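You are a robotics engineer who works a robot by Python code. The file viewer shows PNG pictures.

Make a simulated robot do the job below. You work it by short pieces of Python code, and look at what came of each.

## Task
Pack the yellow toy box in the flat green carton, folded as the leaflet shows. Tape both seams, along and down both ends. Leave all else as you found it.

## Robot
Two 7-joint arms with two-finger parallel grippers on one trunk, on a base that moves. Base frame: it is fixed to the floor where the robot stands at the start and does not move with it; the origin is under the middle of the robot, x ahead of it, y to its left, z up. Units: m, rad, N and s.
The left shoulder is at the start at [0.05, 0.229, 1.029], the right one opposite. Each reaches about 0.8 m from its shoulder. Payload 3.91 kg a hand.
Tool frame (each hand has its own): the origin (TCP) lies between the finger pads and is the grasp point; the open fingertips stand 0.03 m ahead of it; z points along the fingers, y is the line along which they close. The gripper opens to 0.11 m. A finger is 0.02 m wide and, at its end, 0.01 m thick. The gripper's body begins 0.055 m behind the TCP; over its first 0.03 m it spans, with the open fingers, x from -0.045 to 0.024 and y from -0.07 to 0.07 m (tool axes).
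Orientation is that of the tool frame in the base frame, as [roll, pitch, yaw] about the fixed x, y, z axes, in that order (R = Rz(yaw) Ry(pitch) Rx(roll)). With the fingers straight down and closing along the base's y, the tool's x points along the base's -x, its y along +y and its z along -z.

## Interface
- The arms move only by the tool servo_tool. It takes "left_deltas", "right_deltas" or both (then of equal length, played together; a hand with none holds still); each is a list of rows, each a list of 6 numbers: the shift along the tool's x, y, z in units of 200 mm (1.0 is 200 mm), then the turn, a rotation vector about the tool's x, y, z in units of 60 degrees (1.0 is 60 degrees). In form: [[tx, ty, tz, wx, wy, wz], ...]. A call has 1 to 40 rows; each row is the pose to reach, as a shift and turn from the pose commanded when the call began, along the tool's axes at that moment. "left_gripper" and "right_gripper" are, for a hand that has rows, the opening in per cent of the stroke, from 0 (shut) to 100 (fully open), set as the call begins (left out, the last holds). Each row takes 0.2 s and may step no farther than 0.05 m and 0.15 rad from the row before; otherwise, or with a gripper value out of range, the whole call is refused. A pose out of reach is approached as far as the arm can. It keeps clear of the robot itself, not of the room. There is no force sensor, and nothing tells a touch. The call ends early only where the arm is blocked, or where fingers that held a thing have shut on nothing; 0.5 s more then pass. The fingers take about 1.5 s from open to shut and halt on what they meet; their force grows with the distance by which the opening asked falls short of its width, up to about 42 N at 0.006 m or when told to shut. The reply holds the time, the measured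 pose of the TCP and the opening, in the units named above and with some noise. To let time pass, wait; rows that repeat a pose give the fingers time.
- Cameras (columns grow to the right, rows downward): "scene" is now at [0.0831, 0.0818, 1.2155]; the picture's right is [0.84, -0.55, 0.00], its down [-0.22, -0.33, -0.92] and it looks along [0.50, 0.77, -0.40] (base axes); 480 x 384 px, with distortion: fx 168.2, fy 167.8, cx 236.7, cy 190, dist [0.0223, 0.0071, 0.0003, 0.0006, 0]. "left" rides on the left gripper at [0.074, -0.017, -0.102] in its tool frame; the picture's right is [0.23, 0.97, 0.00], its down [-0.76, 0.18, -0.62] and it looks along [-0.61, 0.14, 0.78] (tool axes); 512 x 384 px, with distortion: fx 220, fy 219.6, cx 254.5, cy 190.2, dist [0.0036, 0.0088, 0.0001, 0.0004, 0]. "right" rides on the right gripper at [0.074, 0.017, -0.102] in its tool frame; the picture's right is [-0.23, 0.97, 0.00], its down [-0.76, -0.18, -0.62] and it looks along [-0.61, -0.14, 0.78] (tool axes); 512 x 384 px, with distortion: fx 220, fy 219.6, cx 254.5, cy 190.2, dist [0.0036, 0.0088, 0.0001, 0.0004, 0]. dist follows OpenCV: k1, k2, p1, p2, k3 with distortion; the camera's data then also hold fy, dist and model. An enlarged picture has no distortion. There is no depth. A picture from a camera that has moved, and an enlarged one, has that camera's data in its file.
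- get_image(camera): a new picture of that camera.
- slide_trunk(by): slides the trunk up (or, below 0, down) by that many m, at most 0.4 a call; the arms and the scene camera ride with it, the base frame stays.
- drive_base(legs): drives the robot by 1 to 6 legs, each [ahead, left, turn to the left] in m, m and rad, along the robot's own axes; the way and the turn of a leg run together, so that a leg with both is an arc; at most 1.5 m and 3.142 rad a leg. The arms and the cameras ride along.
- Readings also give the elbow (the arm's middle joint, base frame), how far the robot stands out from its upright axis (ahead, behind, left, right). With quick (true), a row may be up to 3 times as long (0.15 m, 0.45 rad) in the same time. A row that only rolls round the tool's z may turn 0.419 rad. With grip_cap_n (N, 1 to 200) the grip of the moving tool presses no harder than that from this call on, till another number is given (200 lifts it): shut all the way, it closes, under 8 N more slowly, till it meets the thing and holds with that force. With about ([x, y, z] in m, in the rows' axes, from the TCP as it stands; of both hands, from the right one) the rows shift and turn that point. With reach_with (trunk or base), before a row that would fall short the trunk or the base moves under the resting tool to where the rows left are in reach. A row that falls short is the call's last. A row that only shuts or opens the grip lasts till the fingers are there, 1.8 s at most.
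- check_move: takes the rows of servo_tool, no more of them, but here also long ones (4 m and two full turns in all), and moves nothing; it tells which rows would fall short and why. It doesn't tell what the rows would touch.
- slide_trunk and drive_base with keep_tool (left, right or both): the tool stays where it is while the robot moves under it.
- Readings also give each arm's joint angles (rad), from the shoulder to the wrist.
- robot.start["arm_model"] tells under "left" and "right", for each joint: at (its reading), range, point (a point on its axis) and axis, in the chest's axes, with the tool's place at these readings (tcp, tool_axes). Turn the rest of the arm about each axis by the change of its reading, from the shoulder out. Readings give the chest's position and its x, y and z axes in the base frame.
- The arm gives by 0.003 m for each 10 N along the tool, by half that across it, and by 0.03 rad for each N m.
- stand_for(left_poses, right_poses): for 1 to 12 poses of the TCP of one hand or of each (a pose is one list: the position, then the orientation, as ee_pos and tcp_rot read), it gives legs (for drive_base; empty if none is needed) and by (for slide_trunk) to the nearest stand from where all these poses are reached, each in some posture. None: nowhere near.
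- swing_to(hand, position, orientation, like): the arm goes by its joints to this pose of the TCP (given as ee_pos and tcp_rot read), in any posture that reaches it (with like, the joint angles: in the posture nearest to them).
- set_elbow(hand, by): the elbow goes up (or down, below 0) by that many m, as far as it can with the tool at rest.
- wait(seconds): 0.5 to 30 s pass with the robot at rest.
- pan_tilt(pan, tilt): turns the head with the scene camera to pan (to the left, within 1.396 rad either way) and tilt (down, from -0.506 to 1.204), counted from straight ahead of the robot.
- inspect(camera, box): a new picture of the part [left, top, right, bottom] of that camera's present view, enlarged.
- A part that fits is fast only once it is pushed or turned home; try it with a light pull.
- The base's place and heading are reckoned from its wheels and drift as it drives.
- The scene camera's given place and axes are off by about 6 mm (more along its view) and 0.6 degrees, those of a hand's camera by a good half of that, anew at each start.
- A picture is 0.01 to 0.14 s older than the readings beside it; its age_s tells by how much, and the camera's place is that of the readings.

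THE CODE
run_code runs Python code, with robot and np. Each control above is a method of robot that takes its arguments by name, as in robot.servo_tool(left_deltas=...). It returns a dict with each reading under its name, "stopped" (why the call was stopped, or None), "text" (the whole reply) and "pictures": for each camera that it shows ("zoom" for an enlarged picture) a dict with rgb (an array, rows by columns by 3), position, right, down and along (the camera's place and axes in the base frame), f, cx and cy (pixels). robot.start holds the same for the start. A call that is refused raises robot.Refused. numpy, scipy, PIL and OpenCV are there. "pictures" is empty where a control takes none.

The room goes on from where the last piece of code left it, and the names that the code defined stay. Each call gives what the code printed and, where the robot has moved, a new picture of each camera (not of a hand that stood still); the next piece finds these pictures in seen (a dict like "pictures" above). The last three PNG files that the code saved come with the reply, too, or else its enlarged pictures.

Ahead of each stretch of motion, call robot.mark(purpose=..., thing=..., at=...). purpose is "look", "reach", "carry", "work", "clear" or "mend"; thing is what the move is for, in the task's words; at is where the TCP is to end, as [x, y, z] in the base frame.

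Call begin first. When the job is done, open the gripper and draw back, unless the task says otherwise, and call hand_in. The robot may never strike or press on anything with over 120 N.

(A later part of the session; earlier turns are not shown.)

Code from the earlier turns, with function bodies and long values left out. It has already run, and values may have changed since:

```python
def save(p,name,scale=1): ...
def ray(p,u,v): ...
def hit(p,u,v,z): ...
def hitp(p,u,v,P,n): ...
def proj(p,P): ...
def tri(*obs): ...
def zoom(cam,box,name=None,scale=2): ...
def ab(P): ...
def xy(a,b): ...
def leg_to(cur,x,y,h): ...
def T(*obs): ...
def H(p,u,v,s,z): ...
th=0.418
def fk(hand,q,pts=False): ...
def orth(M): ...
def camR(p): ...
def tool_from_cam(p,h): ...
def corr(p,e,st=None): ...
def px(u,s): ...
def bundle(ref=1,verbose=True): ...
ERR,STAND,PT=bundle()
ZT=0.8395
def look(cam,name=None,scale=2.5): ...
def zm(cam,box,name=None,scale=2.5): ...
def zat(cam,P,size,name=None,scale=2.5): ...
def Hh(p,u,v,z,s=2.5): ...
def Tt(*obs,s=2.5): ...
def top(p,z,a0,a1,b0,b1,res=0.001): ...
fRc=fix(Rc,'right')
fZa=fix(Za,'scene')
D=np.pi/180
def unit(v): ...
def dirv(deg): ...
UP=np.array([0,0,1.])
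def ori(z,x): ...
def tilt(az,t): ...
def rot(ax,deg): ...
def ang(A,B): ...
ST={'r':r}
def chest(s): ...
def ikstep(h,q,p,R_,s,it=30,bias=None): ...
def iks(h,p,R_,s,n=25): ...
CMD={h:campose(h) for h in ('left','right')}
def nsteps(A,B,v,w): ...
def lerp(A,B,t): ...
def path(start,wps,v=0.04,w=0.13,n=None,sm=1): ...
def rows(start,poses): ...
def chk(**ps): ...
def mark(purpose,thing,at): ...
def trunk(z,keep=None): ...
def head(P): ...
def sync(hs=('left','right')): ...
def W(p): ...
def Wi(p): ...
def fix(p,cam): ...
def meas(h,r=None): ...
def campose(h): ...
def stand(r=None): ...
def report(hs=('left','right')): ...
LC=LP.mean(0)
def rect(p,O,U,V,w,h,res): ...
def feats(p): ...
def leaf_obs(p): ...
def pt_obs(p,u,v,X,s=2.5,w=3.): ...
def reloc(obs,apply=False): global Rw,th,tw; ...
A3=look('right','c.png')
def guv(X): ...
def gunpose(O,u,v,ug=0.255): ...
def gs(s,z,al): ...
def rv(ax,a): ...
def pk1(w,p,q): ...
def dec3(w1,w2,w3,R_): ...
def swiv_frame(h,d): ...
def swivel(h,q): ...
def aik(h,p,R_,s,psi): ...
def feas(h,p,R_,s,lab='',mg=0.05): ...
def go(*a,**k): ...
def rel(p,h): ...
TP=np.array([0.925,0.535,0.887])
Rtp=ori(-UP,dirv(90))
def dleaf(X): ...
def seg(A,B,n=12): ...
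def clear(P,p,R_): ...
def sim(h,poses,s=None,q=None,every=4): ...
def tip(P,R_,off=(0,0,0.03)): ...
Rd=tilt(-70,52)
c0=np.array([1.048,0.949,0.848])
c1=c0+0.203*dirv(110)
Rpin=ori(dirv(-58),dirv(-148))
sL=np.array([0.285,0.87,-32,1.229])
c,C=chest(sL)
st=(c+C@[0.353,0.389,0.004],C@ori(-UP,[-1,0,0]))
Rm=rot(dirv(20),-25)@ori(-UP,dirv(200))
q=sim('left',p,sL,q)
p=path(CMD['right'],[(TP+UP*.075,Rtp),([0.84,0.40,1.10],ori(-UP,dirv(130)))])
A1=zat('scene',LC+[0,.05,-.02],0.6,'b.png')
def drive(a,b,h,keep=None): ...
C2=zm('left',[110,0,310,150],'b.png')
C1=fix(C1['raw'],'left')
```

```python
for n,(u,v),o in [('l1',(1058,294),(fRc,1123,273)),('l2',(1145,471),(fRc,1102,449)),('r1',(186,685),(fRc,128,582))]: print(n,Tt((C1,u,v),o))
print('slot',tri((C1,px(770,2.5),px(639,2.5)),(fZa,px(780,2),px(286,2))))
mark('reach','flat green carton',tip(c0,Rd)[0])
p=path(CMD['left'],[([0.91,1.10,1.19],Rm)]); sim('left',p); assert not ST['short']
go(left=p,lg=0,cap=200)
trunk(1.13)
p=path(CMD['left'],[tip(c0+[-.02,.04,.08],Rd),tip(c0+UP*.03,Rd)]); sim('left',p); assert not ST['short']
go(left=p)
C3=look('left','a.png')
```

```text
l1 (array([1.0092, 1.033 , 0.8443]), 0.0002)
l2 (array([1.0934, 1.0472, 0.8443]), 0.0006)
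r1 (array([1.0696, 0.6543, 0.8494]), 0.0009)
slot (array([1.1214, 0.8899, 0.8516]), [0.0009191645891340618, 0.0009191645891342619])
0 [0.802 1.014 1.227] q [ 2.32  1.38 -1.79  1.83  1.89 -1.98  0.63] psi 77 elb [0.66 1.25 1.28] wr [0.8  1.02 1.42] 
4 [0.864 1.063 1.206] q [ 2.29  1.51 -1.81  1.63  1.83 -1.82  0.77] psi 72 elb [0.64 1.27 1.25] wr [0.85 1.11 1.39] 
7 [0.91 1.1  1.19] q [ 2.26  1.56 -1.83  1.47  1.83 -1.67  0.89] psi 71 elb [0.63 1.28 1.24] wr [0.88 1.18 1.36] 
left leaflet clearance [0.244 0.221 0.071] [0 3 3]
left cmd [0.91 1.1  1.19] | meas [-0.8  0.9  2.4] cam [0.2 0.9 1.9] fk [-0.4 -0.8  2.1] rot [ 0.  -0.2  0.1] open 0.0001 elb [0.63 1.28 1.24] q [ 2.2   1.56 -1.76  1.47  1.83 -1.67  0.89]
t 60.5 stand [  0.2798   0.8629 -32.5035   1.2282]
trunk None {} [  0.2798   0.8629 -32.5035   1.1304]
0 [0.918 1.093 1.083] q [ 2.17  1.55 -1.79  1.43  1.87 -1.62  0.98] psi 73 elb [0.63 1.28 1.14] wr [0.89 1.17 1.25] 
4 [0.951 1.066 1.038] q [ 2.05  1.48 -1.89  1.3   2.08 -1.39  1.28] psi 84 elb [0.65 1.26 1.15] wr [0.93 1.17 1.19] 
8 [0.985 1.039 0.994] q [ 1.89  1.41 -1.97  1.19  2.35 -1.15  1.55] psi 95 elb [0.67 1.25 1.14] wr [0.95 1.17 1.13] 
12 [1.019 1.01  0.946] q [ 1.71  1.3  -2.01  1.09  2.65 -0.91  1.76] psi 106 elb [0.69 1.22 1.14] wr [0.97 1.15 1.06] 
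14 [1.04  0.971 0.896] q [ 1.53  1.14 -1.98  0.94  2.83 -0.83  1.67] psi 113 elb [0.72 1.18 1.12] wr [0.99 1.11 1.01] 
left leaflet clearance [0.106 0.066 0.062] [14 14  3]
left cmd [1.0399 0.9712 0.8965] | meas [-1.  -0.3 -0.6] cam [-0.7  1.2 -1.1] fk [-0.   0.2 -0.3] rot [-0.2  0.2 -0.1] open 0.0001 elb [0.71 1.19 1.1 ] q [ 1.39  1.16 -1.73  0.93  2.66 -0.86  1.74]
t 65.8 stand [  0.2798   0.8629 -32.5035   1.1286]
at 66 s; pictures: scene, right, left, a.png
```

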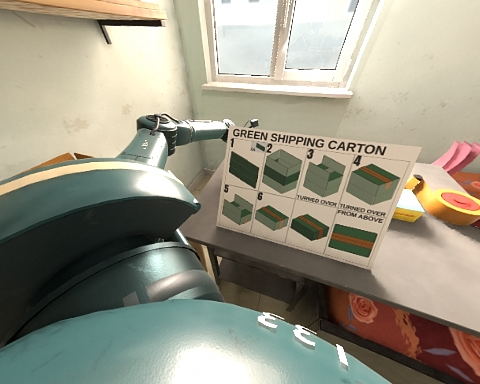

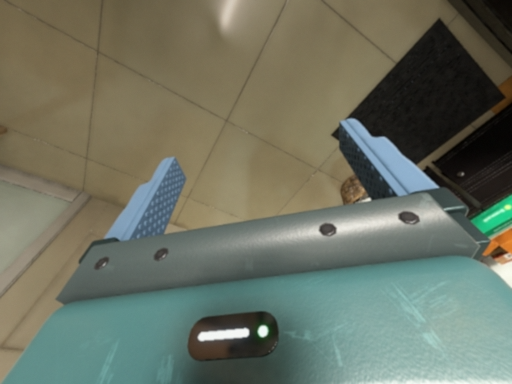

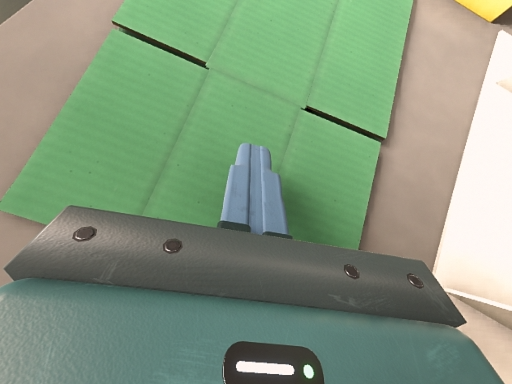

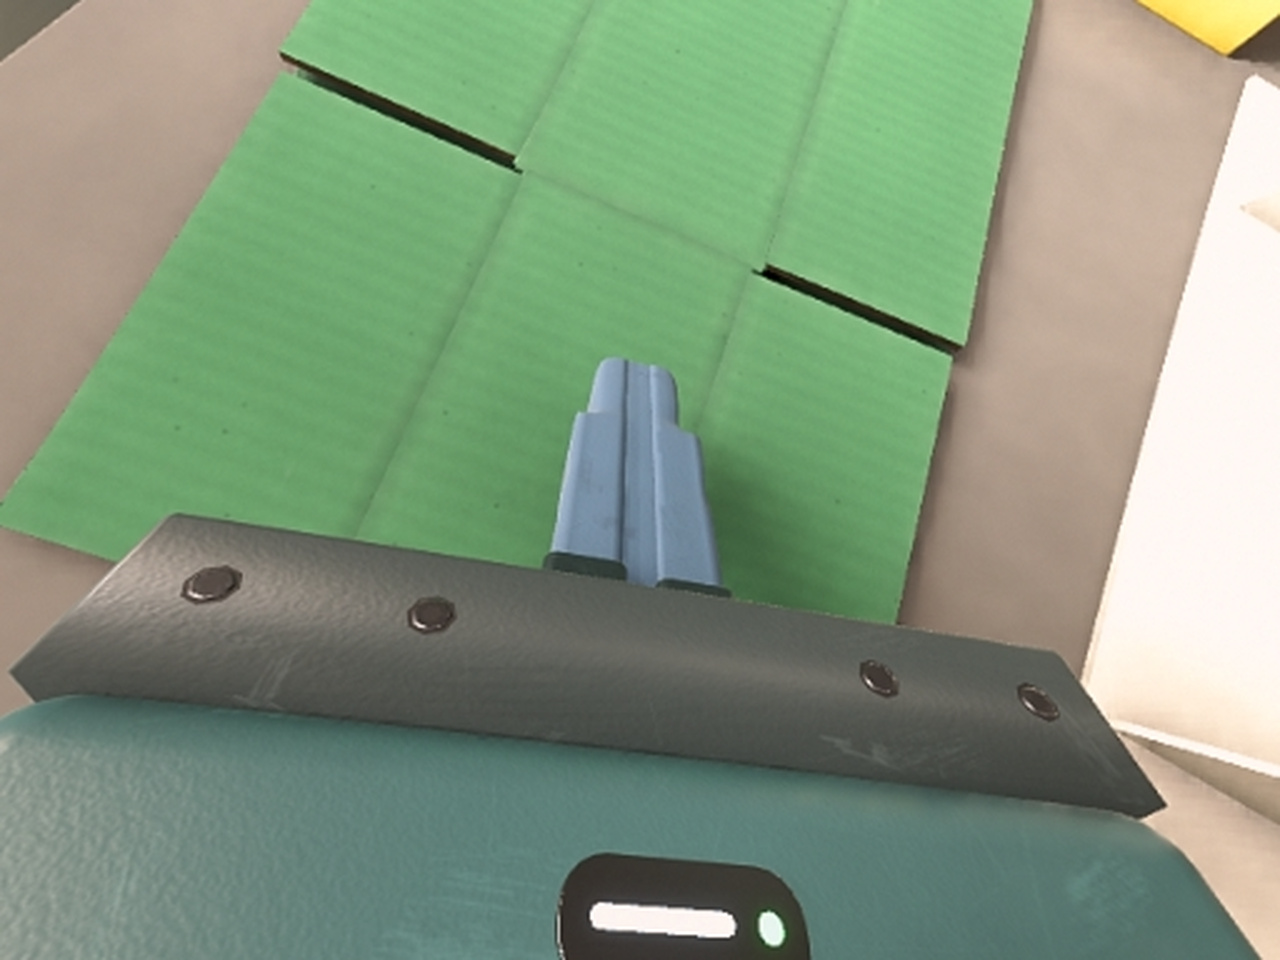

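```python
print(Tt((C1,770,639),(C3,522,171)),Tt((C1,657,483),(C3,751,271)),Tt((C1,540,314),(C3,952,356)),Tt((C1,859,757),(C3,281,71)))
print(Hh(C3,1252,74,.8412)-PT['foot'])
low=(-0.01,0,0.03)
d0=np.array([1.048,0.949,0.8435]); d1=d0+0.203*dirv(110)
pa=path(CMD['left'],[tip(d0,Rd,low)],v=0.008); pb=path(pa[-1],[tip(d0+0.05*dirv(110),Rd,low)],v=0.012)
chk(left=pa+path(pa[-1],[tip(d1,Rd,low)]))
go(left=pa); C4=look('left','a.png',1.5)
mark('work','flat green carton',tip(d1,Rd,low)[0])
go(left=pb); C5=look('left','b.png',1.5)
```

```text
(array([1.1156, 0.8921, 0.8569]), 0.0002) (array([1.0337, 0.8761, 0.8525]), 0.0001) (array([0.9546, 0.864 , 0.853 ]), 0.0006) (array([1.1937, 0.9051, 0.8541]), 0.0004)
[-0.0012 -0.0011 -0.    ]
left every row is in reach
left cmd [1.042  0.9654 0.8698] | meas [-0.5  0.2  5.7] cam [-0.3  0.2  5.9] fk [-0.2  0.2  3.6] rot [-0.8 -0.3 -0. ] open 0.0001 elb [0.71 1.18 1.08] q [ 1.26  1.12 -1.6   0.89  2.64 -0.85  1.71]
t 66.9 stand [  0.2798   0.8629 -32.5035   1.1274]
left cmd [1.0249 1.0124 0.8698] | meas [-1.6 -0.5  5.2] cam [-0.6 -0.8  3.7] fk [ 0.4 -1.4  4.4] rot [-0.5 -0.3  0. ] open 0.0001 elb [0.69 1.21 1.08] q [ 1.13  1.23 -1.43  0.95  2.6  -0.9   1.68]
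t 68.2 stand [  0.2798   0.8629 -32.5035   1.1305]
at 68 s; pictures: scene, left, a.png, b.png
```

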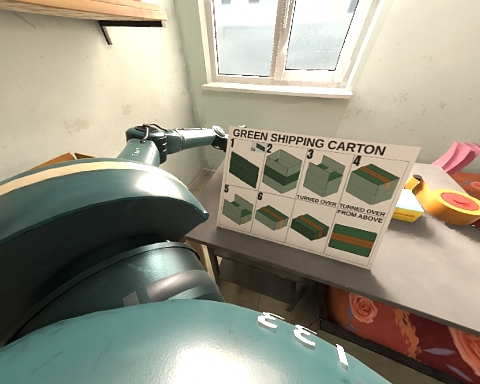

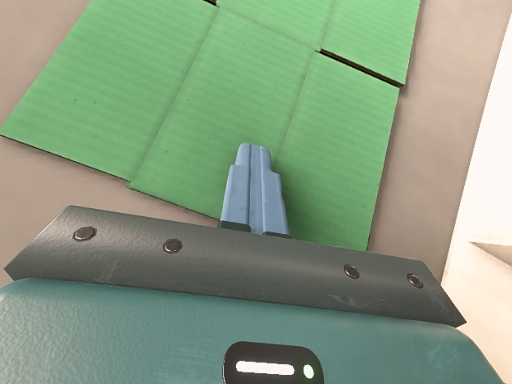

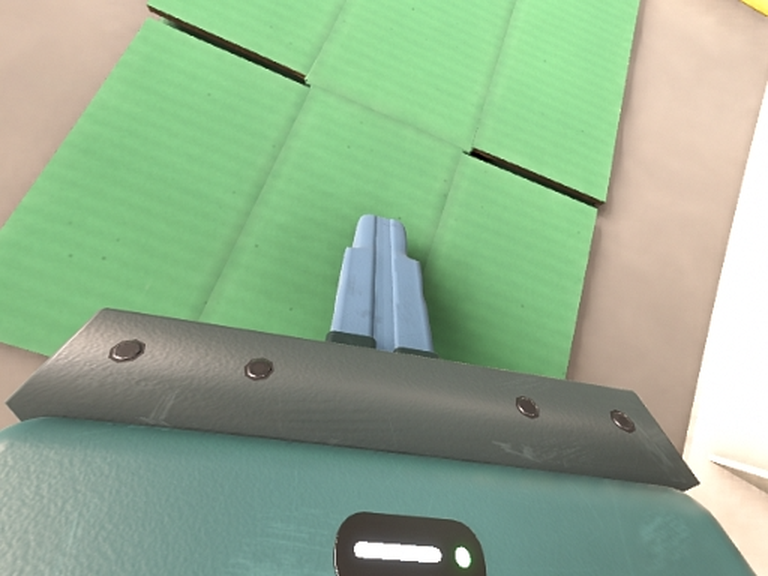

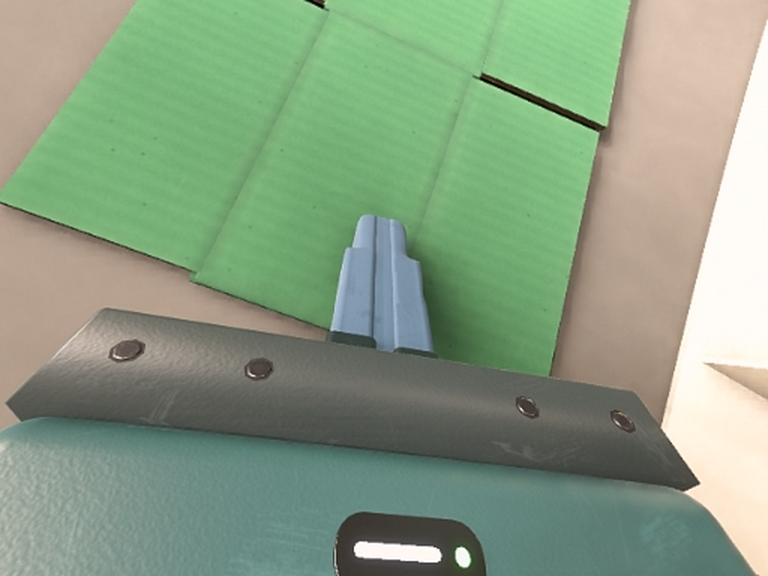

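```python
for c,pts in ((C4,[(309,86),(463,152),(598,208)]),(C5,[(325,9),(475,77),(600,131)])):
    print([Hh(c,u,v,.853,1.5) for u,v in pts])
C6=zm('left',[305,25,425,115],'a.png')
Rd2=tilt(-80,50)
s0_=np.array([1.005,0.866,0.845])
p=path(CMD['left'],[(CMD['left'][0]+UP*.025,Rd),tip(s0_+UP*.025,Rd2,low),tip(s0_,Rd2,low),tip(s0_+0.21*dirv(110),Rd2,low)]); sim('left',p,every=2); chk(left=p)
```

```text
[array([1.1181, 0.889 , 0.853 ]), array([1.0345, 0.8752, 0.853 ]), array([0.9552, 0.8613, 0.853 ])]
[array([1.1176, 0.891 , 0.853 ]), array([1.0316, 0.8764, 0.853 ]), array([0.9543, 0.8623, 0.853 ])]
0 [1.021 0.992 0.889] q [ 1.19  1.23 -1.46  1.01  2.52 -0.89  1.77] psi 99 elb [0.69 1.21 1.09] wr [0.97 1.13 1.01] 
2 [1.009 0.921 0.896] q [ 1.26  1.15 -1.49  1.08  2.42 -0.87  1.87] psi 96 elb [0.71 1.19 1.09] wr [0.98 1.06 1.02] 
4 [0.995 0.901 0.878] q [ 1.24  1.12 -1.5   1.1   2.41 -0.85  1.85] psi 97 elb [0.71 1.18 1.08] wr [0.97 1.04 1.  ] 
6 [0.971 0.969 0.872] q [ 1.15  1.29 -1.47  1.21  2.5  -0.87  1.73] psi 101 elb [0.68 1.22 1.09] wr [0.95 1.11 0.99] 
8 [0.944 1.043 0.872] q [ 1.07  1.46 -1.47  1.26  2.62 -0.93  1.58] psi 107 elb [0.65 1.26 1.11] wr [0.92 1.19 0.99] 
9 [0.93  1.08  0.872] q [ 1.03  1.53 -1.48  1.25  2.69 -0.98  1.49] psi 111 elb [0.63 1.27 1.12] wr [0.91 1.22 0.99] 
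left leaflet clearance [0.089 0.032 0.127] [3 3 8]
left every row is in reach
at 68 s; pictures: scene, a.png
```

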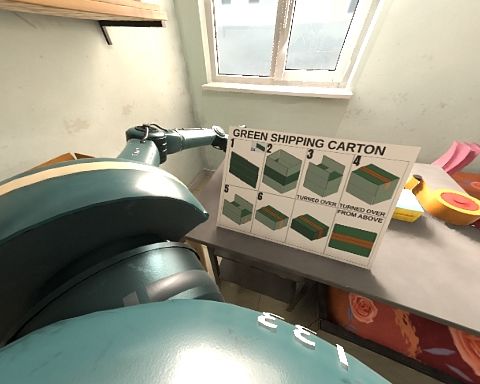

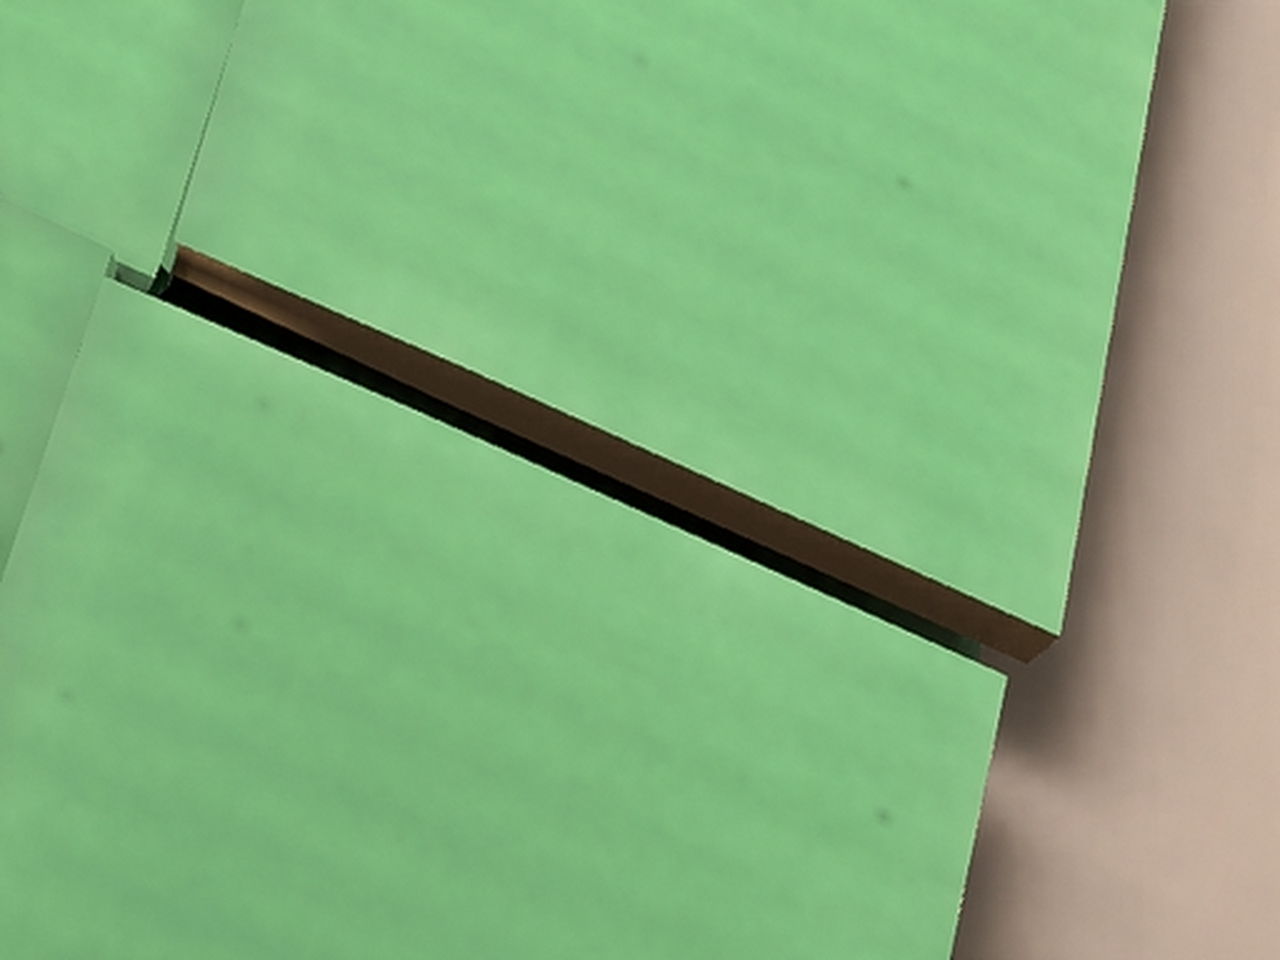

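```python
E=[Hh(C6,u,v,.853) for u,v in [(179,243),(1060,634),(150,293),(1007,677)]]; print(E)
sm0=(E[0]+E[2])/2; sm1=(E[1]+E[3])/2; k0=sm0+unit(sm1-sm0)*0.036; k0[2]=0.8455; print(k0)
pa=path(CMD['left'],[(CMD['left'][0]+UP*.025,Rd),tip(k0+UP*.028,Rd2,low)],v=0.03); pa+=path(pa[-1],[tip(k0,Rd2,low)],v=0.01)
mark('mend','flat green carton',pa[-1][0])
go(left=pa); C4=look('left','a.png',1.5)
pb=path(pa[-1],[tip(k0+0.05*dirv(108),Rd2,low)],v=0.012)
mark('work','flat green carton',tip(k0+0.21*dirv(108),Rd2,low)[0])
go(left=pb); C5=look('left','b.png',1.5)
```

```text
[array([1.0294, 0.8707, 0.853 ]), array([0.9513, 0.8567, 0.853 ]), array([1.0294, 0.8766, 0.853 ]), array([0.9541, 0.8638, 0.853 ])]
[0.994  0.8675 0.8455]
left cmd [0.9911 0.8838 0.8724] | meas [-1.5 -1.9  3.5] cam [-1.6 -3.   3.6] fk [-0.6 -2.   3.5] rot [-0.7 -0.1  0.2] open 0.0001 elb [0.71 1.18 1.07] q [ 1.19  1.09 -1.44  1.13  2.36 -0.82  1.9 ]
t 70.4 stand [  0.2798   0.8629 -32.5035   1.1307]
left cmd [0.9756 0.9313 0.8724] | meas [-1.  -1.2  3.7] cam [-1.9 -2.6  2.7] fk [-0.5 -2.7  3.8] rot [-0.7 -0.   0.2] open 0.0001 elb [0.69 1.21 1.08] q [ 1.13  1.22 -1.4   1.22  2.41 -0.83  1.83]
t 71.8 stand [  0.2798   0.8629 -32.5035   1.1305]
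at 72 s; pictures: scene, left, a.png, b.png
```

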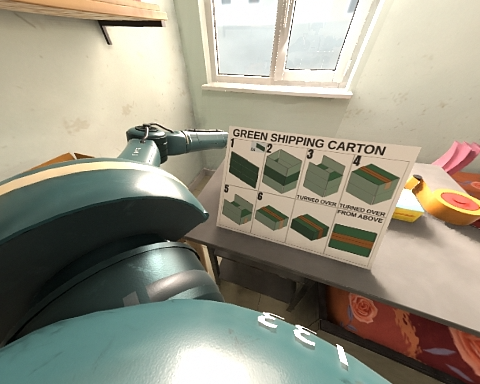

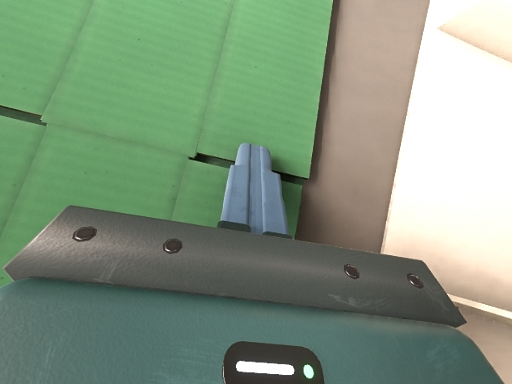

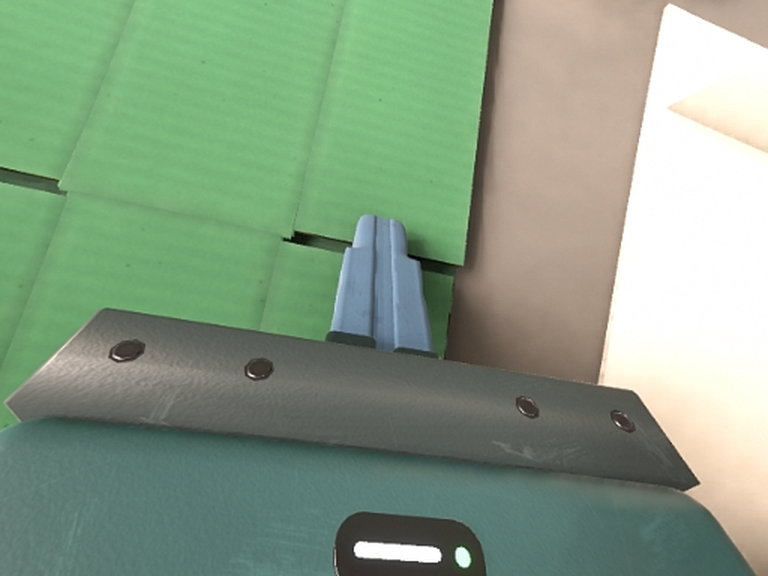

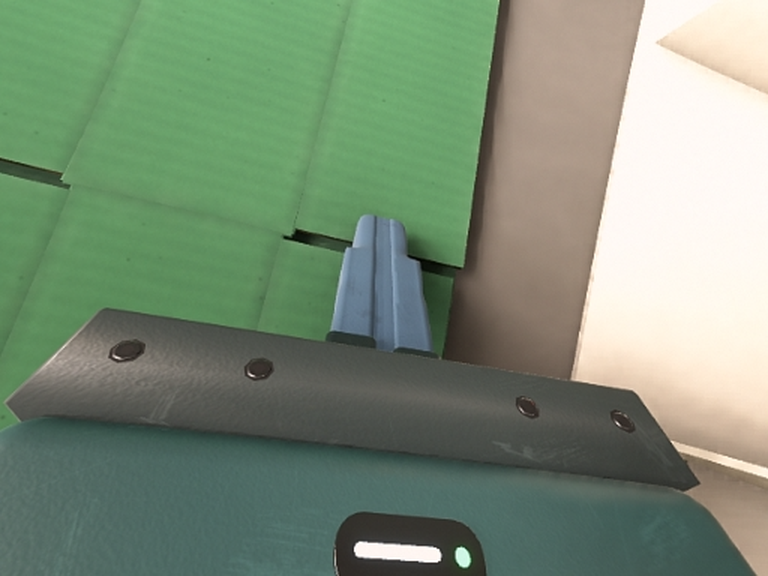

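```python
k1=k0+0.05*dirv(108)+0.165*dirv(110)
pb=path(CMD['left'],[tip(k1,Rd2,low)],v=0.018)
go(left=pb); C4=look('left','a.png',1.5)
Rmid=lerp((k1,Rd2),(k1,Rpin),0.25)[1]
p=path(CMD['left'],[(CMD['left'][0]+[0,0.0,.035],Rd2),([0.925,1.23,0.92],Rmid)]); sim('left',p); chk(left=p)
mark('reach','flat green carton',[0.96,1.2,.843])
go(left=p); C5=look('left','b.png')
```

```text
left cmd [0.9192 1.0864 0.8724] | meas [-0.7 -2.3  3.8] cam [-0.4 -1.8  3.1] fk [ 0.1 -2.   3.1] rot [-0.6 -0.2  0.3] open 0.0001 elb [0.62 1.28 1.12] q [ 0.92  1.58 -1.38  1.31  2.72 -0.96  1.46]
t 74.1 stand [  0.2798   0.8629 -32.5035   1.1306]
0 [0.92  1.096 0.9  ] q [ 0.94  1.62 -1.35  1.32  2.69 -1.    1.49] psi 110 elb [0.62 1.29 1.13] wr [0.89 1.24 1.02] 
4 [0.925 1.23  0.92 ] q [ 1.53  1.72 -1.95  1.01  2.86 -1.2   0.91] psi 112 elb [0.59 1.3  1.12] wr [0.86 1.38 1.03] 
left leaflet clearance [0.222 0.164 0.116] [0 0 0]
left every row is in reach
left cmd [0.925 1.23  0.92 ] | meas [-0.6  2.3 -0.3] cam [-0.6  3.3 -1.1] fk [-0.6  1.3 -0.6] rot [-0.3  0.1  0. ] open 0.0001 elb [0.58 1.31 1.12] q [ 1.52  1.72 -1.95  1.    2.87 -1.21  0.9 ]
t 75.5 stand [  0.2798   0.8629 -32.5035   1.1298]
at 75 s; pictures: scene, left, a.png, b.png
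```

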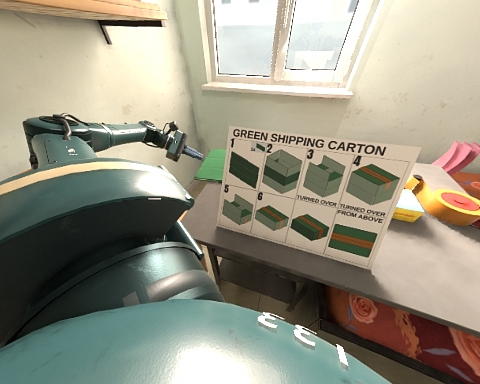

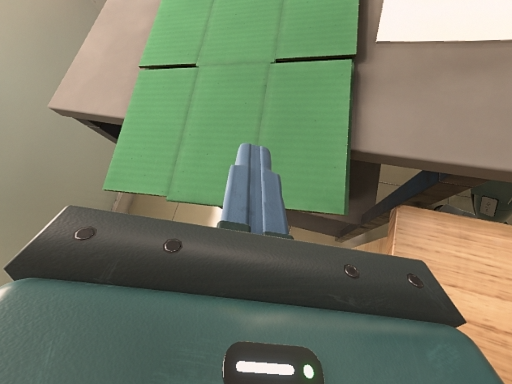

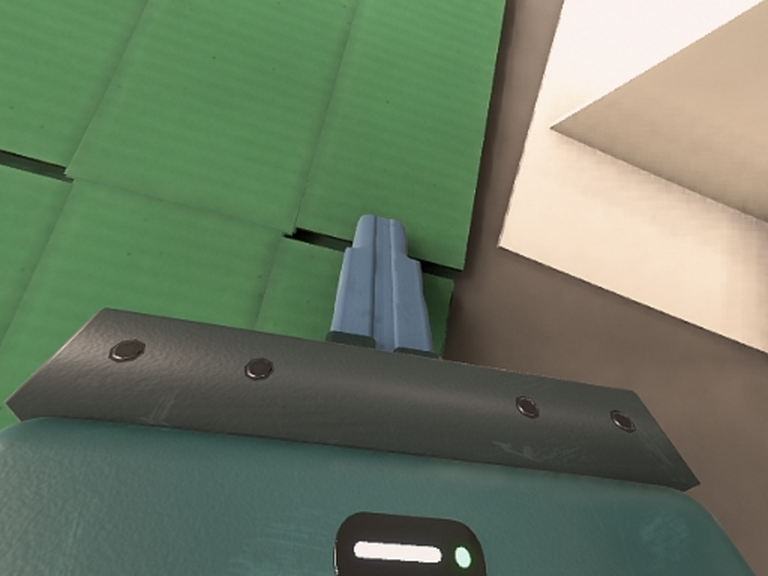

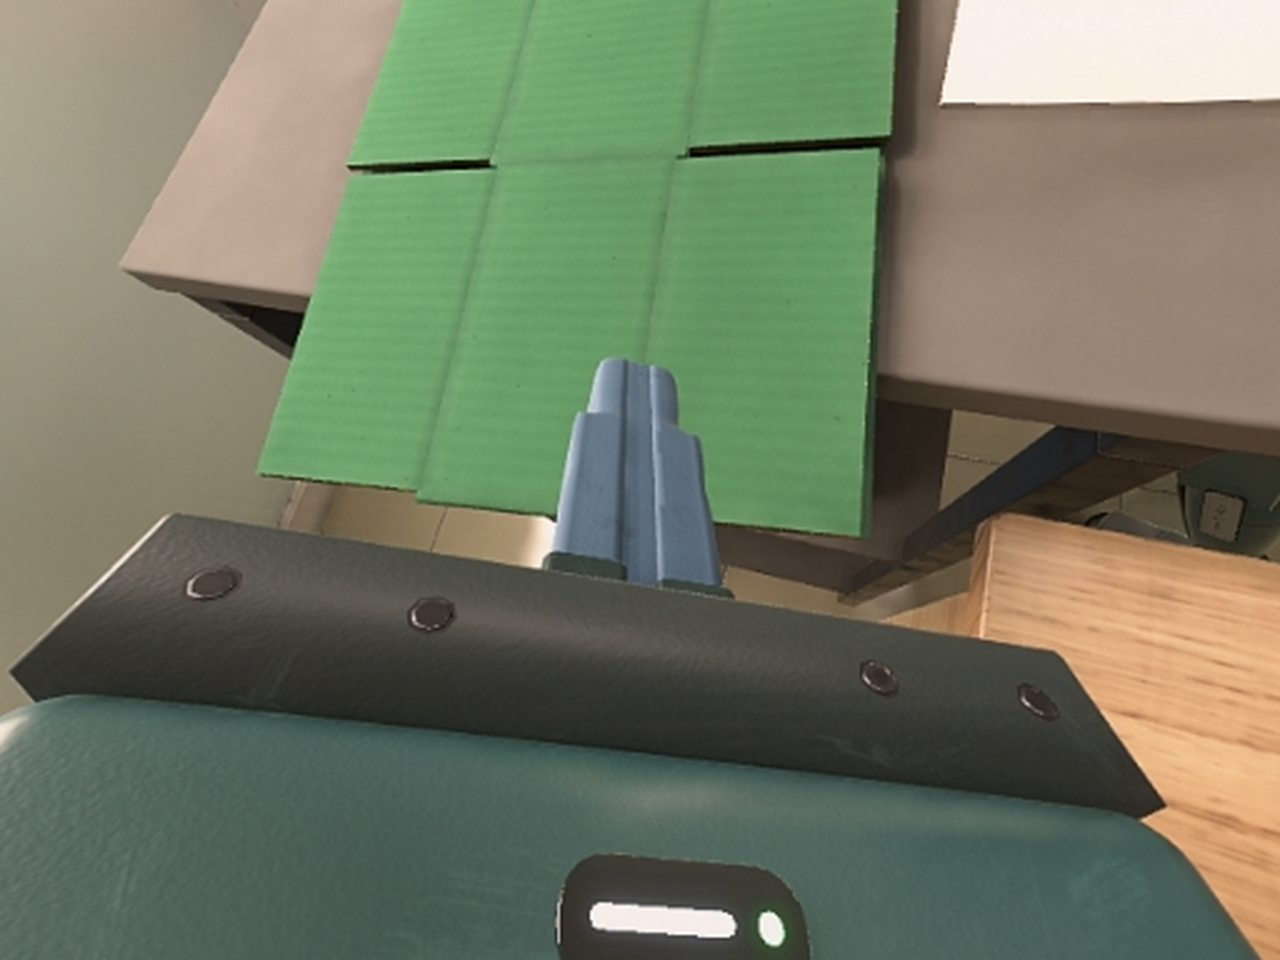

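```python
FL=Hh(C5,258,472,.846);NL=Hh(C5,862,537,.846);l2=Hh(C5,417,498,.846);print(FL,NL,l2,np.linalg.norm(FL-NL),Hh(C5,880,149,.853),Hh(C5,351,175,.853),Hh(C5,880,375,ZT),Hh(C5,120,263,ZT))
wd=unit(FL-NL); ld=np.cross(wd,UP); az=np.arctan2(ld[1],ld[0])/D; F0=(FL+NL)/2; F0=F0+ld*((l2-F0)@ld); F0[2]=.8435; print(F0,az)
Rpin=ori(dirv(az+20),dirv(az+20-90)); tp=F0+ld*0.022-wd*0.01; print('tcp',tp,'tips',tp+Rpin@[.01,0,.03],tp+Rpin@[-.01,0,.03])
q=ST['r']['left_joint angles']
for psi in range(105,64,-5):
    q=min(aik('left',*CMD['left'],stand(),psi),key=lambda x:np.linalg.norm(x[1]-q))[1]; print(psi,q.round(2),fk('left',q,True)[2][3][2]+1.13)
p=path(CMD['left'],[(tp-Rpin[:,2]*0.066+UP*.025,Rpin),(tp-Rpin[:,2]*0.06,Rpin),(tp,Rpin)]); sim('left',p,q=q,every=2)
```

```text
[1.1059 1.2499 0.846 ] [0.8634 1.2227 0.846 ] [1.027  1.2446 0.846 ] 0.24398050106270927 [0.8815 1.0727 0.853 ] [1.1206 1.1    0.853 ] [0.8657 1.1605 0.8395] [1.2608 1.1568 0.8395]
[0.9842 1.2398 0.8435] -83.60417236993405
tcp [0.9767 1.2169 0.8435] tips [0.9811 1.1856 0.8435] [0.999  1.1944 0.8435]
105 [ 1.83  1.74 -2.14  1.01  2.74 -1.22  0.97] 1.110152274989925
100 [ 2.01  1.77 -2.25  1.01  2.65 -1.24  1.01] 1.0992286656407093
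95 [ 2.16  1.8  -2.32  1.01  2.56 -1.26  1.05] 1.0881353761490837
90 [ 2.29  1.83 -2.36  1.01  2.48 -1.29  1.09] 1.0769565939037973
85 [ 2.4   1.86 -2.39  1.01  2.39 -1.31  1.12] 1.0657773410858198
80 [ 2.49  1.89 -2.4   1.01  2.31 -1.34  1.15] 1.054682717759787
75 [ 2.58  1.92 -2.41  1.01  2.23 -1.38  1.18] 1.0437572046444956
70 [ 2.66  1.95 -2.41  1.01  2.15 -1.41  1.2 ] 1.0330840001976995
65 [ 2.73  1.98 -2.4   1.01  2.07 -1.45  1.23] 1.0227443801857208
0 [0.927 1.235 0.915] q [ 2.76  2.02 -2.39  0.99  2.07 -1.44  1.09] psi 62 elb [0.57 1.29 1.01] wr [0.86 1.38 1.01] 
2 [0.932 1.244 0.904] q [ 2.86  2.08 -2.39  0.91  2.09 -1.44  0.79] psi 57 elb [0.57 1.28 0.99] wr [0.85 1.4  0.98] 
4 [0.936 1.254 0.894] q [ 2.97  2.09 -2.46  0.75  2.17 -1.48  0.44] psi 55 elb [0.59 1.27 0.99] wr [0.85 1.41 0.95] 
5 [0.939 1.258 0.888] q [ 2.97  2.06 -2.57  0.67  2.34 -1.48  0.25] psi 61 elb [0.59 1.27 0.99] wr [0.84 1.42 0.93] SHORT 0.004
6 [0.941 1.263 0.883] q [ 2.97  2.08 -2.57  0.65  2.39 -1.5   0.11] psi 61 elb [0.59 1.27 0.99] wr [0.84 1.42 0.92] SHORT 0.013
7 [0.943 1.268 0.878] q [ 2.97  2.1  -2.57  0.63  2.43 -1.52 -0.03] psi 61 elb [0.58 1.26 0.98] wr [0.83 1.42 0.91] SHORT 0.023
left leaflet clearance [0.187 0.215 0.212] [7 7 0]
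at 75 s; pictures: none, as the robot has not moved
```

```python
print(ST['r']['stands out'])
K1=zm('left',[412,155,512,230],'a.png',1.5)
def knee(p,u,v,s,y):
    c,C=chest(s); X=hitp(p,px(u,2.5),px(v,2.5),c+C@[0,y,0],C[:,1]); return X,C.T@(X-c)
print(knee(A3,266,285,np.array([0.2842,0.5631,55.18,1.229]),-0.136),knee(A3,188,124,np.array([0.2842,0.5631,55.18,1.229]),0.136))
print(knee(C5,1222,515,stand(),0.136))
print('hip',knee(A3,162,452,np.array([0.2842,0.5631,55.18,1.229]),-0.2))
look('right','b.png',1.5);
```

```text
[0.374, 0.295, 0.798, 0.596]
(array([0.3836, 0.4679, 0.6001]), array([-0.0214, -0.136 , -0.6289])) (array([0.1914, 0.6678, 0.232 ]), array([ 0.033,  0.136, -0.997]))
(array([0.378 , 0.9616, 0.2287]), array([ 0.0297,  0.136 , -0.9011]))
hip (array([0.4311, 0.424 , 0.8683]), array([-0.0303, -0.2   , -0.3607]))
at 75 s; pictures: a.png, b.png
```

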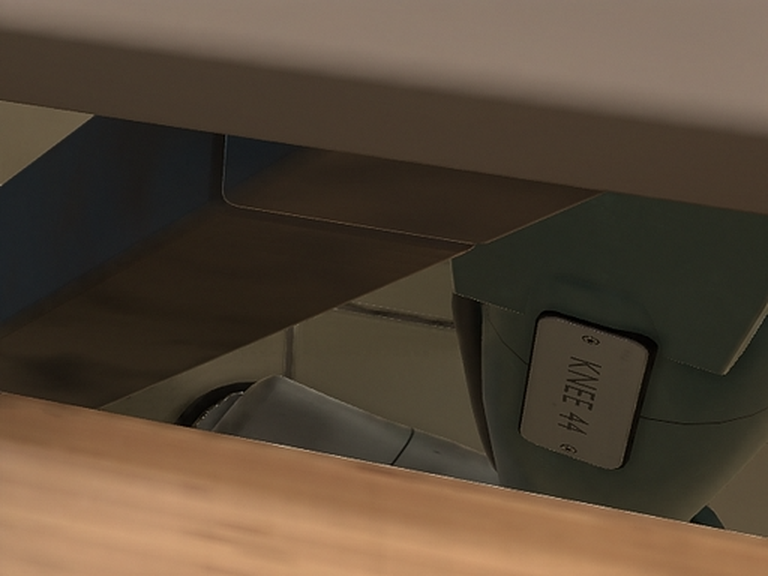

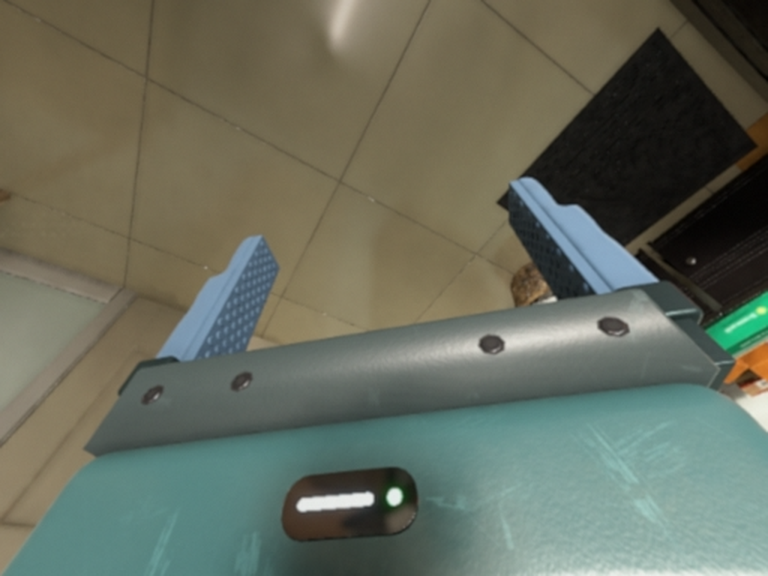

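```python
Rpin=ori(dirv(az+22),dirv(az+22-90)); tp=F0+ld*0.026-wd*0.012; pre=tp-wd*0.155+[0,0.012,0]; print(tp,pre,pre+Rpin@[.01,0,.03])
q0=np.array(ST['r']['left_joint angles']); s=stand(); c,C=chest(s); tgt=(pre+UP*0.115,Rpin)
for psi in (50,60,70):
    q1=[x[1] for x in aik('left',*tgt,s,psi) if x[1][5]<0 and x[1][1]<1.57][0]; print(psi,q1.round(2))
q1=[x[1] for x in aik('left',*tgt,s,55) if x[1][5]<0 and x[1][1]<1.57][0]
for t in np.linspace(0,1,7):
    t_,R_,P,_=fk('left',q0+(q1-q0)*t,True); print((C@t_+c).round(3),(C@P[5]+c).round(2),(C@P[3]+c).round(2))
s2=s.copy(); s2[3]-=.115
sim('left',path((pre,Rpin),[(tp,Rpin),(tp+UP*.25,Rpin)]),s2,q1,every=2);
```

```text
[0.9752 1.2127 0.8435] [0.8212 1.2074 0.8435] [0.8266 1.1763 0.8435]
50 [-0.58  0.66  1.11  1.47  2.35 -1.4   0.15]
60 [-0.71  0.71  1.06  1.47  2.5  -1.32  0.06]
70 [-0.84  0.77  1.02  1.47  2.66 -1.26 -0.05]
[0.924 1.231 0.919] [0.86 1.38 1.02] [0.59 1.3  1.12]
[0.952 1.107 0.954] [0.93 1.27 1.05] [0.63 1.28 1.12]
[0.939 0.999 0.963] [0.95 1.18 1.03] [0.66 1.25 1.08]
[0.914 0.948 0.966] [0.94 1.13 1.  ] [0.66 1.23 1.03]
[0.897 0.971 0.964] [0.91 1.16 0.96] [0.62 1.24 0.97]
[0.876 1.065 0.954] [0.84 1.25 0.94] [0.54 1.25 0.94]
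[0.821 1.207 0.959] [0.73 1.37 0.96] [0.45 1.28 0.94]
0 [0.858 1.209 0.844] q [-0.56  0.78  1.01  1.34  2.43 -1.36  0.08] psi 54 elb [0.48 1.28 0.83] wr [0.77 1.38 0.84] 
2 [0.931 1.211 0.844] q [-0.29  0.98  0.76  1.    2.45 -1.39  0.  ] psi 54 elb [0.56 1.27 0.86] wr [0.84 1.38 0.84] 
4 [0.973 1.213 0.875] q [-0.04  1.11  0.56  0.79  2.46 -1.43  0.  ] psi 53 elb [0.61 1.26 0.89] wr [0.88 1.38 0.87] 
6 [0.975 1.213 0.947] q [-0.12  1.2   0.68  0.9   2.48 -1.38  0.16] psi 53 elb [0.61 1.27 0.91] wr [0.88 1.38 0.95] 
8 [0.975 1.213 1.02 ] q [-0.16  1.3   0.77  0.94  2.48 -1.37  0.3 ] psi 52 elb [0.61 1.28 0.94] wr [0.88 1.38 1.02] 
10 [0.975 1.213 1.094] q [-0.14  1.44  0.79  0.89  2.52 -1.38  0.4 ] psi 53 elb [0.62 1.28 0.99] wr [0.88 1.38 1.09] 
left leaflet clearance [0.136 0.182 0.2  ] [ 4  4 10]
at 75 s; pictures: none, as the robot has not moved
```

```python
def elbow(h,by):
    r=robot.set_elbow(hand=h,by=float(by)); ST['r']=r
    print('elbow',r['stopped'],[l for l in r['text'].splitlines() if l.split(':')[0] not in robot.start],'psi',round(swivel(h,r[h+'_joint angles'])),np.round(r[h+'_joint angles'],2))
mark('reach','flat green carton',tp)
drive(0.28,0.863,-15,keep='left'); report(['left'])
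elbow('left',-0.09); sync(); report(['left'])
p=path(CMD['left'],[(pre+UP*0.145,Rpin)]); q=sim('left',p)
s2=stand(); s2[3]-=.145
sim('left',path((pre,Rpin),[(tp,Rpin),(tp+UP*.15,Rpin)]),s2,q,every=2);
```

```text
drive None ['cut short: leg 1'] [  0.2807   0.8636 -27.8626   1.1298]
left cmd [0.9247 1.2326 0.9195] | meas [-0.1  0.1  0.2] cam [ 0.1 -0.1 -0.2] fk [ 1.5 -0.7  0.2] rot [-0.1  0.  -0. ] open 0.0001 elb [0.59 1.31 1.12] q [ 1.51  1.59 -1.92  0.98  2.87 -1.19  0.93]
t 77.0 stand [  0.2807   0.8636 -27.8626   1.1298]
elbow None ['left hand out of reach, approached as far as the arm can: row 1'] psi 111 [ 1.52  1.59 -1.93  0.99  2.86 -1.19  0.93]
left cmd [0.9245 1.2328 0.9194] | meas [-0.   0.   0.2] cam [ 0.  -0.  -0.2] fk [ 1.2  0.1 -0.2] rot [-0.1  0.  -0. ] open 0.0001 elb [0.58 1.31 1.12] q [ 1.52  1.59 -1.93  0.99  2.86 -1.19  0.93]
t 78.8 stand [  0.2807   0.8636 -27.748    1.1283]
0 [0.914 1.23  0.926] q [ 1.6   1.68 -1.98  1.1   2.86 -1.12  0.83] psi 109 elb [0.56 1.32 1.12] wr [0.84 1.38 1.02] 
4 [0.873 1.22  0.954] q [ 1.89  1.94 -2.11  1.38  2.86 -1.02  0.4 ] psi 97 elb [0.49 1.35 1.09] wr [0.78 1.38 1.01] 
8 [0.831 1.21  0.982] q [ 2.11  2.15 -2.16  1.51  2.86 -1.1  -0.02] psi 84 elb [0.44 1.34 1.04] wr [0.74 1.37 0.99] 
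9 [0.821 1.207 0.988] q [ 2.16  2.2  -2.16  1.53  2.86 -1.14 -0.11] psi 81 elb [0.43 1.34 1.03] wr [0.73 1.37 0.99] 
left leaflet clearance [0.256 0.27  0.141] [0 0 9]
0 [0.859 1.209 0.844] q [ 2.29  2.09 -2.27  1.39  2.86 -1.16 -0.11] psi 80 elb [0.47 1.33 0.88] wr [0.77 1.38 0.84] 
2 [0.935 1.211 0.844] q [ 2.64  1.94 -2.57  1.13  2.86 -1.19 -0.1 ] psi 78 elb [0.54 1.32 0.89] wr [0.83 1.38 0.85] SHORT 0.014
3 [0.964 1.212 0.852] q [ 2.65  1.9  -2.57  1.13  2.86 -1.14 -0.07] psi 78 elb [0.55 1.32 0.9 ] wr [0.84 1.37 0.87] SHORT 0.033
4 [0.975 1.213 0.88 ] q [ 2.68  1.85 -2.57  1.1   2.86 -1.14 -0.02] psi 78 elb [0.56 1.32 0.91] wr [0.85 1.37 0.89] SHORT 0.032
left leaflet clearance [0.179 0.248 0.203] [4 4 0]
at 79 s; pictures: scene, right
```

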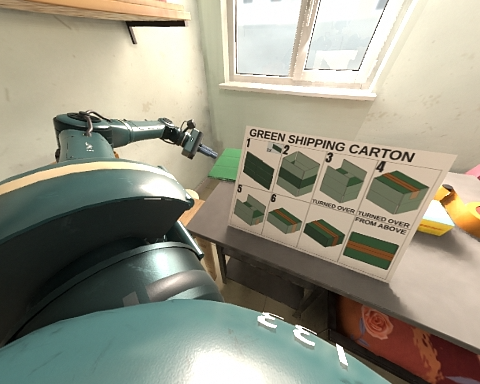

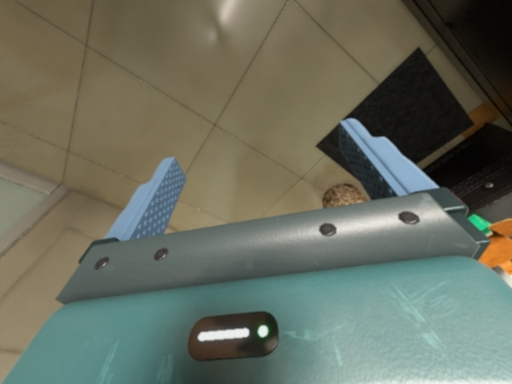

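```python
p=path(CMD['left'],[([0.962,1.215,0.955],CMD['left'][1])],v=0.02); q=sim('left',p,every=1); assert not ST['short']
for psi in range(105,54,-10):
    q=min(aik('left',*p[-1],stand(),psi),key=lambda x:np.linalg.norm(x[1]-q))[1]; print(psi,q.round(2),fk('left',q,True)[2][3][2]+1.13)
mark('mend','flat green carton',p[-1][0])
go(left=p)
elbow('left',-0.085); report(['left'])
```

```text
0 [0.937 1.227 0.931] q [ 1.54  1.57 -1.9   0.96  2.83 -1.2   0.98] psi 109 elb [0.59 1.31 1.12] wr [0.87 1.37 1.04] 
1 [0.949 1.221 0.943] q [ 1.56  1.53 -1.88  0.92  2.8  -1.22  1.01] psi 107 elb [0.6  1.3  1.12] wr [0.89 1.37 1.05] 
2 [0.962 1.215 0.955] q [ 1.58  1.49 -1.87  0.87  2.78 -1.24  1.05] psi 105 elb [0.61 1.3  1.12] wr [0.9  1.36 1.06] 
left leaflet clearance [0.229 0.241 0.199] [2 2 2]
105 [ 1.57  1.49 -1.85  0.87  2.77 -1.24  1.05] 1.124193880053843
95 [ 0.71  1.48 -0.84  0.87  2.59 -1.28  1.12] 1.1052752272840232
85 [ 0.38  1.42 -0.36  0.87  2.42 -1.32  1.18] 1.0860651542066762
75 [ 0.29  1.34 -0.11  0.87  2.25 -1.38  1.23] 1.0671395875139909
65 [ 0.29  1.27  0.05  0.87  2.09 -1.44  1.28] 1.049077419614009
55 [ 0.31  1.2   0.19  0.87  1.92 -1.51  1.31] 1.0324289768446036
left cmd [0.962 1.215 0.955] | meas [0.9 1.2 0.8] cam [-0.1  1.4 -0. ] fk [ 1.7  1.4 -1. ] rot [0.  0.2 0. ] open 0.0001 elb [0.61 1.29 1.12] q [ 1.56  1.48 -1.85  0.85  2.78 -1.25  1.04]
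t 79.7 stand [  0.2807   0.8636 -27.748    1.1283]
elbow None [] psi 62 [ 0.33  1.25  0.06  0.85  2.04 -1.46  1.28]
left cmd [0.962 1.215 0.955] | meas [0.8 1.3 0.3] cam [ 2.   1.8 -0.2] fk [1.9 0.9 0. ] rot [-0.1  0.1  0.1] open 0.0001 elb [0.61 1.28 1.05] q [ 0.33  1.25  0.06  0.85  2.04 -1.46  1.28]
t 82.6 stand [  0.2807   0.8636 -27.748    1.1301]
at 83 s; pictures: scene, left
```

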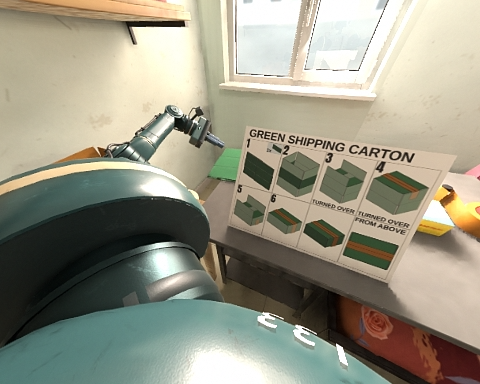

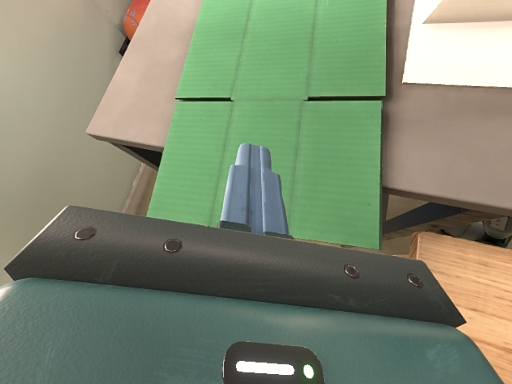

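```python
sync(['left'])
p=path(CMD['left'],[(pre+UP*0.10,Rpin)]); q=sim('left',p); assert not ST['short']
mark('reach','flat green carton',tp)
go(left=p,lg=0.045)
assert ST['r']['left_elbow'][2]-0.10>0.82
trunk(stand()[3]-0.10); report(['left'])
C7=look('left','a.png')
p=path(CMD['left'],[(tp,Rpin)],v=0.025); sim('left',p); chk(left=p)
```

```text
0 [0.949 1.216 0.954] q [-0.02  1.25  0.32  1.    2.14 -1.36  1.18] psi 66 elb [0.59 1.3  1.04] wr [0.88 1.36 1.05] 
4 [0.892 1.212 0.949] q [-0.36  0.94  0.83  1.33  2.1  -1.3   0.8 ] psi 53 elb [0.51 1.29 0.97] wr [0.8  1.37 1.01] 
8 [0.835 1.208 0.945] q [-0.35  0.68  0.99  1.44  2.16 -1.42  0.32] psi 41 elb [0.47 1.26 0.91] wr [0.74 1.37 0.96] 
9 [0.821 1.207 0.944] q [-0.34  0.63  1.01  1.45  2.18 -1.47  0.2 ] psi 39 elb [0.46 1.25 0.9 ] wr [0.73 1.37 0.94] 
left leaflet clearance [0.221 0.235 0.151] [0 9 9]
left cmd [0.8212 1.2074 0.9435] | meas [-1.7 -1.9  0.5] cam [-1.4 -1.5  0.2] fk [-0.8 -1.2  0.6] rot [ 0.2 -0.2  0.2] open 0.0453 elb [0.47 1.24 0.89] q [-0.26  0.59  1.06  1.46  2.09 -1.53  0.24]
t 85.1 stand [  0.2807   0.8636 -27.748    1.1299]
Traceback (most recent call last):
  File "code41", line 6, in <module>
    assert ST['r']['left_elbow'][2]-0.10>0.82
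           ^^^^^^^^^^^^^^^^^^^^^^^^^^^^^^^^^^
AssertionError
at 85 s; pictures: scene, left
```

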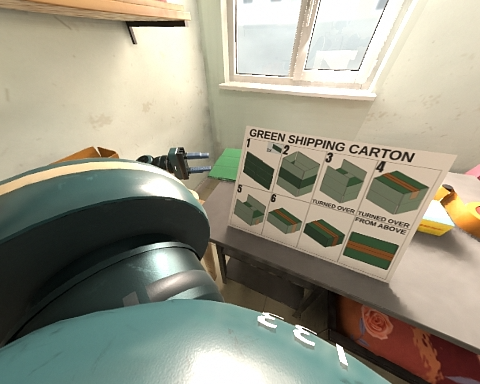

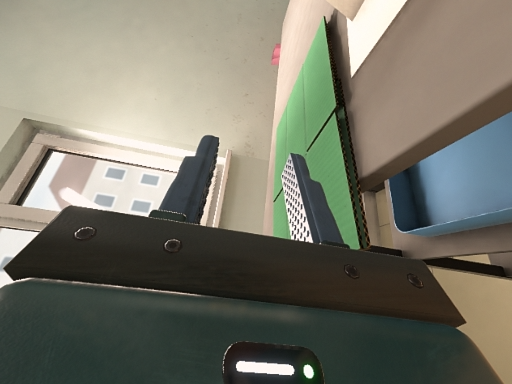

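```python
elbow('left',0.06)
assert ST['r']['left_elbow'][2]-0.10>0.83
trunk(stand()[3]-0.10); report(['left'])
C7=look('left','a.png')
p=path(CMD['left'],[(tp,Rpin)],v=0.025); sim('left',p); chk(left=p)
```

```text
elbow None [] psi 60 [-0.6   0.77  0.9   1.46  2.48 -1.29  0.03]
trunk None {} [  0.2807   0.8636 -27.748    1.0298]
left cmd [0.82   1.2052 0.8437] | meas [-0.5 -0.2  0.4] cam [ 0.5  0.2 -0.4] fk [0.9 0.3 1.3] rot [-0.1  0.1 -0. ] open 0.0453 elb [0.44 1.29 0.85] q [-0.6   0.77  0.9   1.46  2.48 -1.29  0.03]
t 87.9 stand [  0.2807   0.8636 -27.748    1.0298]
0 [0.842 1.206 0.844] q [-0.53  0.82  0.85  1.38  2.49 -1.29  0.02] psi 59 elb [0.46 1.29 0.85] wr [0.75 1.37 0.84] 
4 [0.931 1.211 0.844] q [-0.11  1.02  0.48  0.96  2.51 -1.35 -0.06] psi 58 elb [0.56 1.28 0.87] wr [0.84 1.38 0.84] 
6 [0.975 1.213 0.844] q [ 0.33  1.05  0.18  0.6   2.44 -1.47 -0.12] psi 52 elb [0.62 1.25 0.89] wr [0.88 1.38 0.84] 
left leaflet clearance [0.137 0.171 0.191] [6 6 0]
left every row is in reach
at 88 s; pictures: scene, right, left, a.png
```

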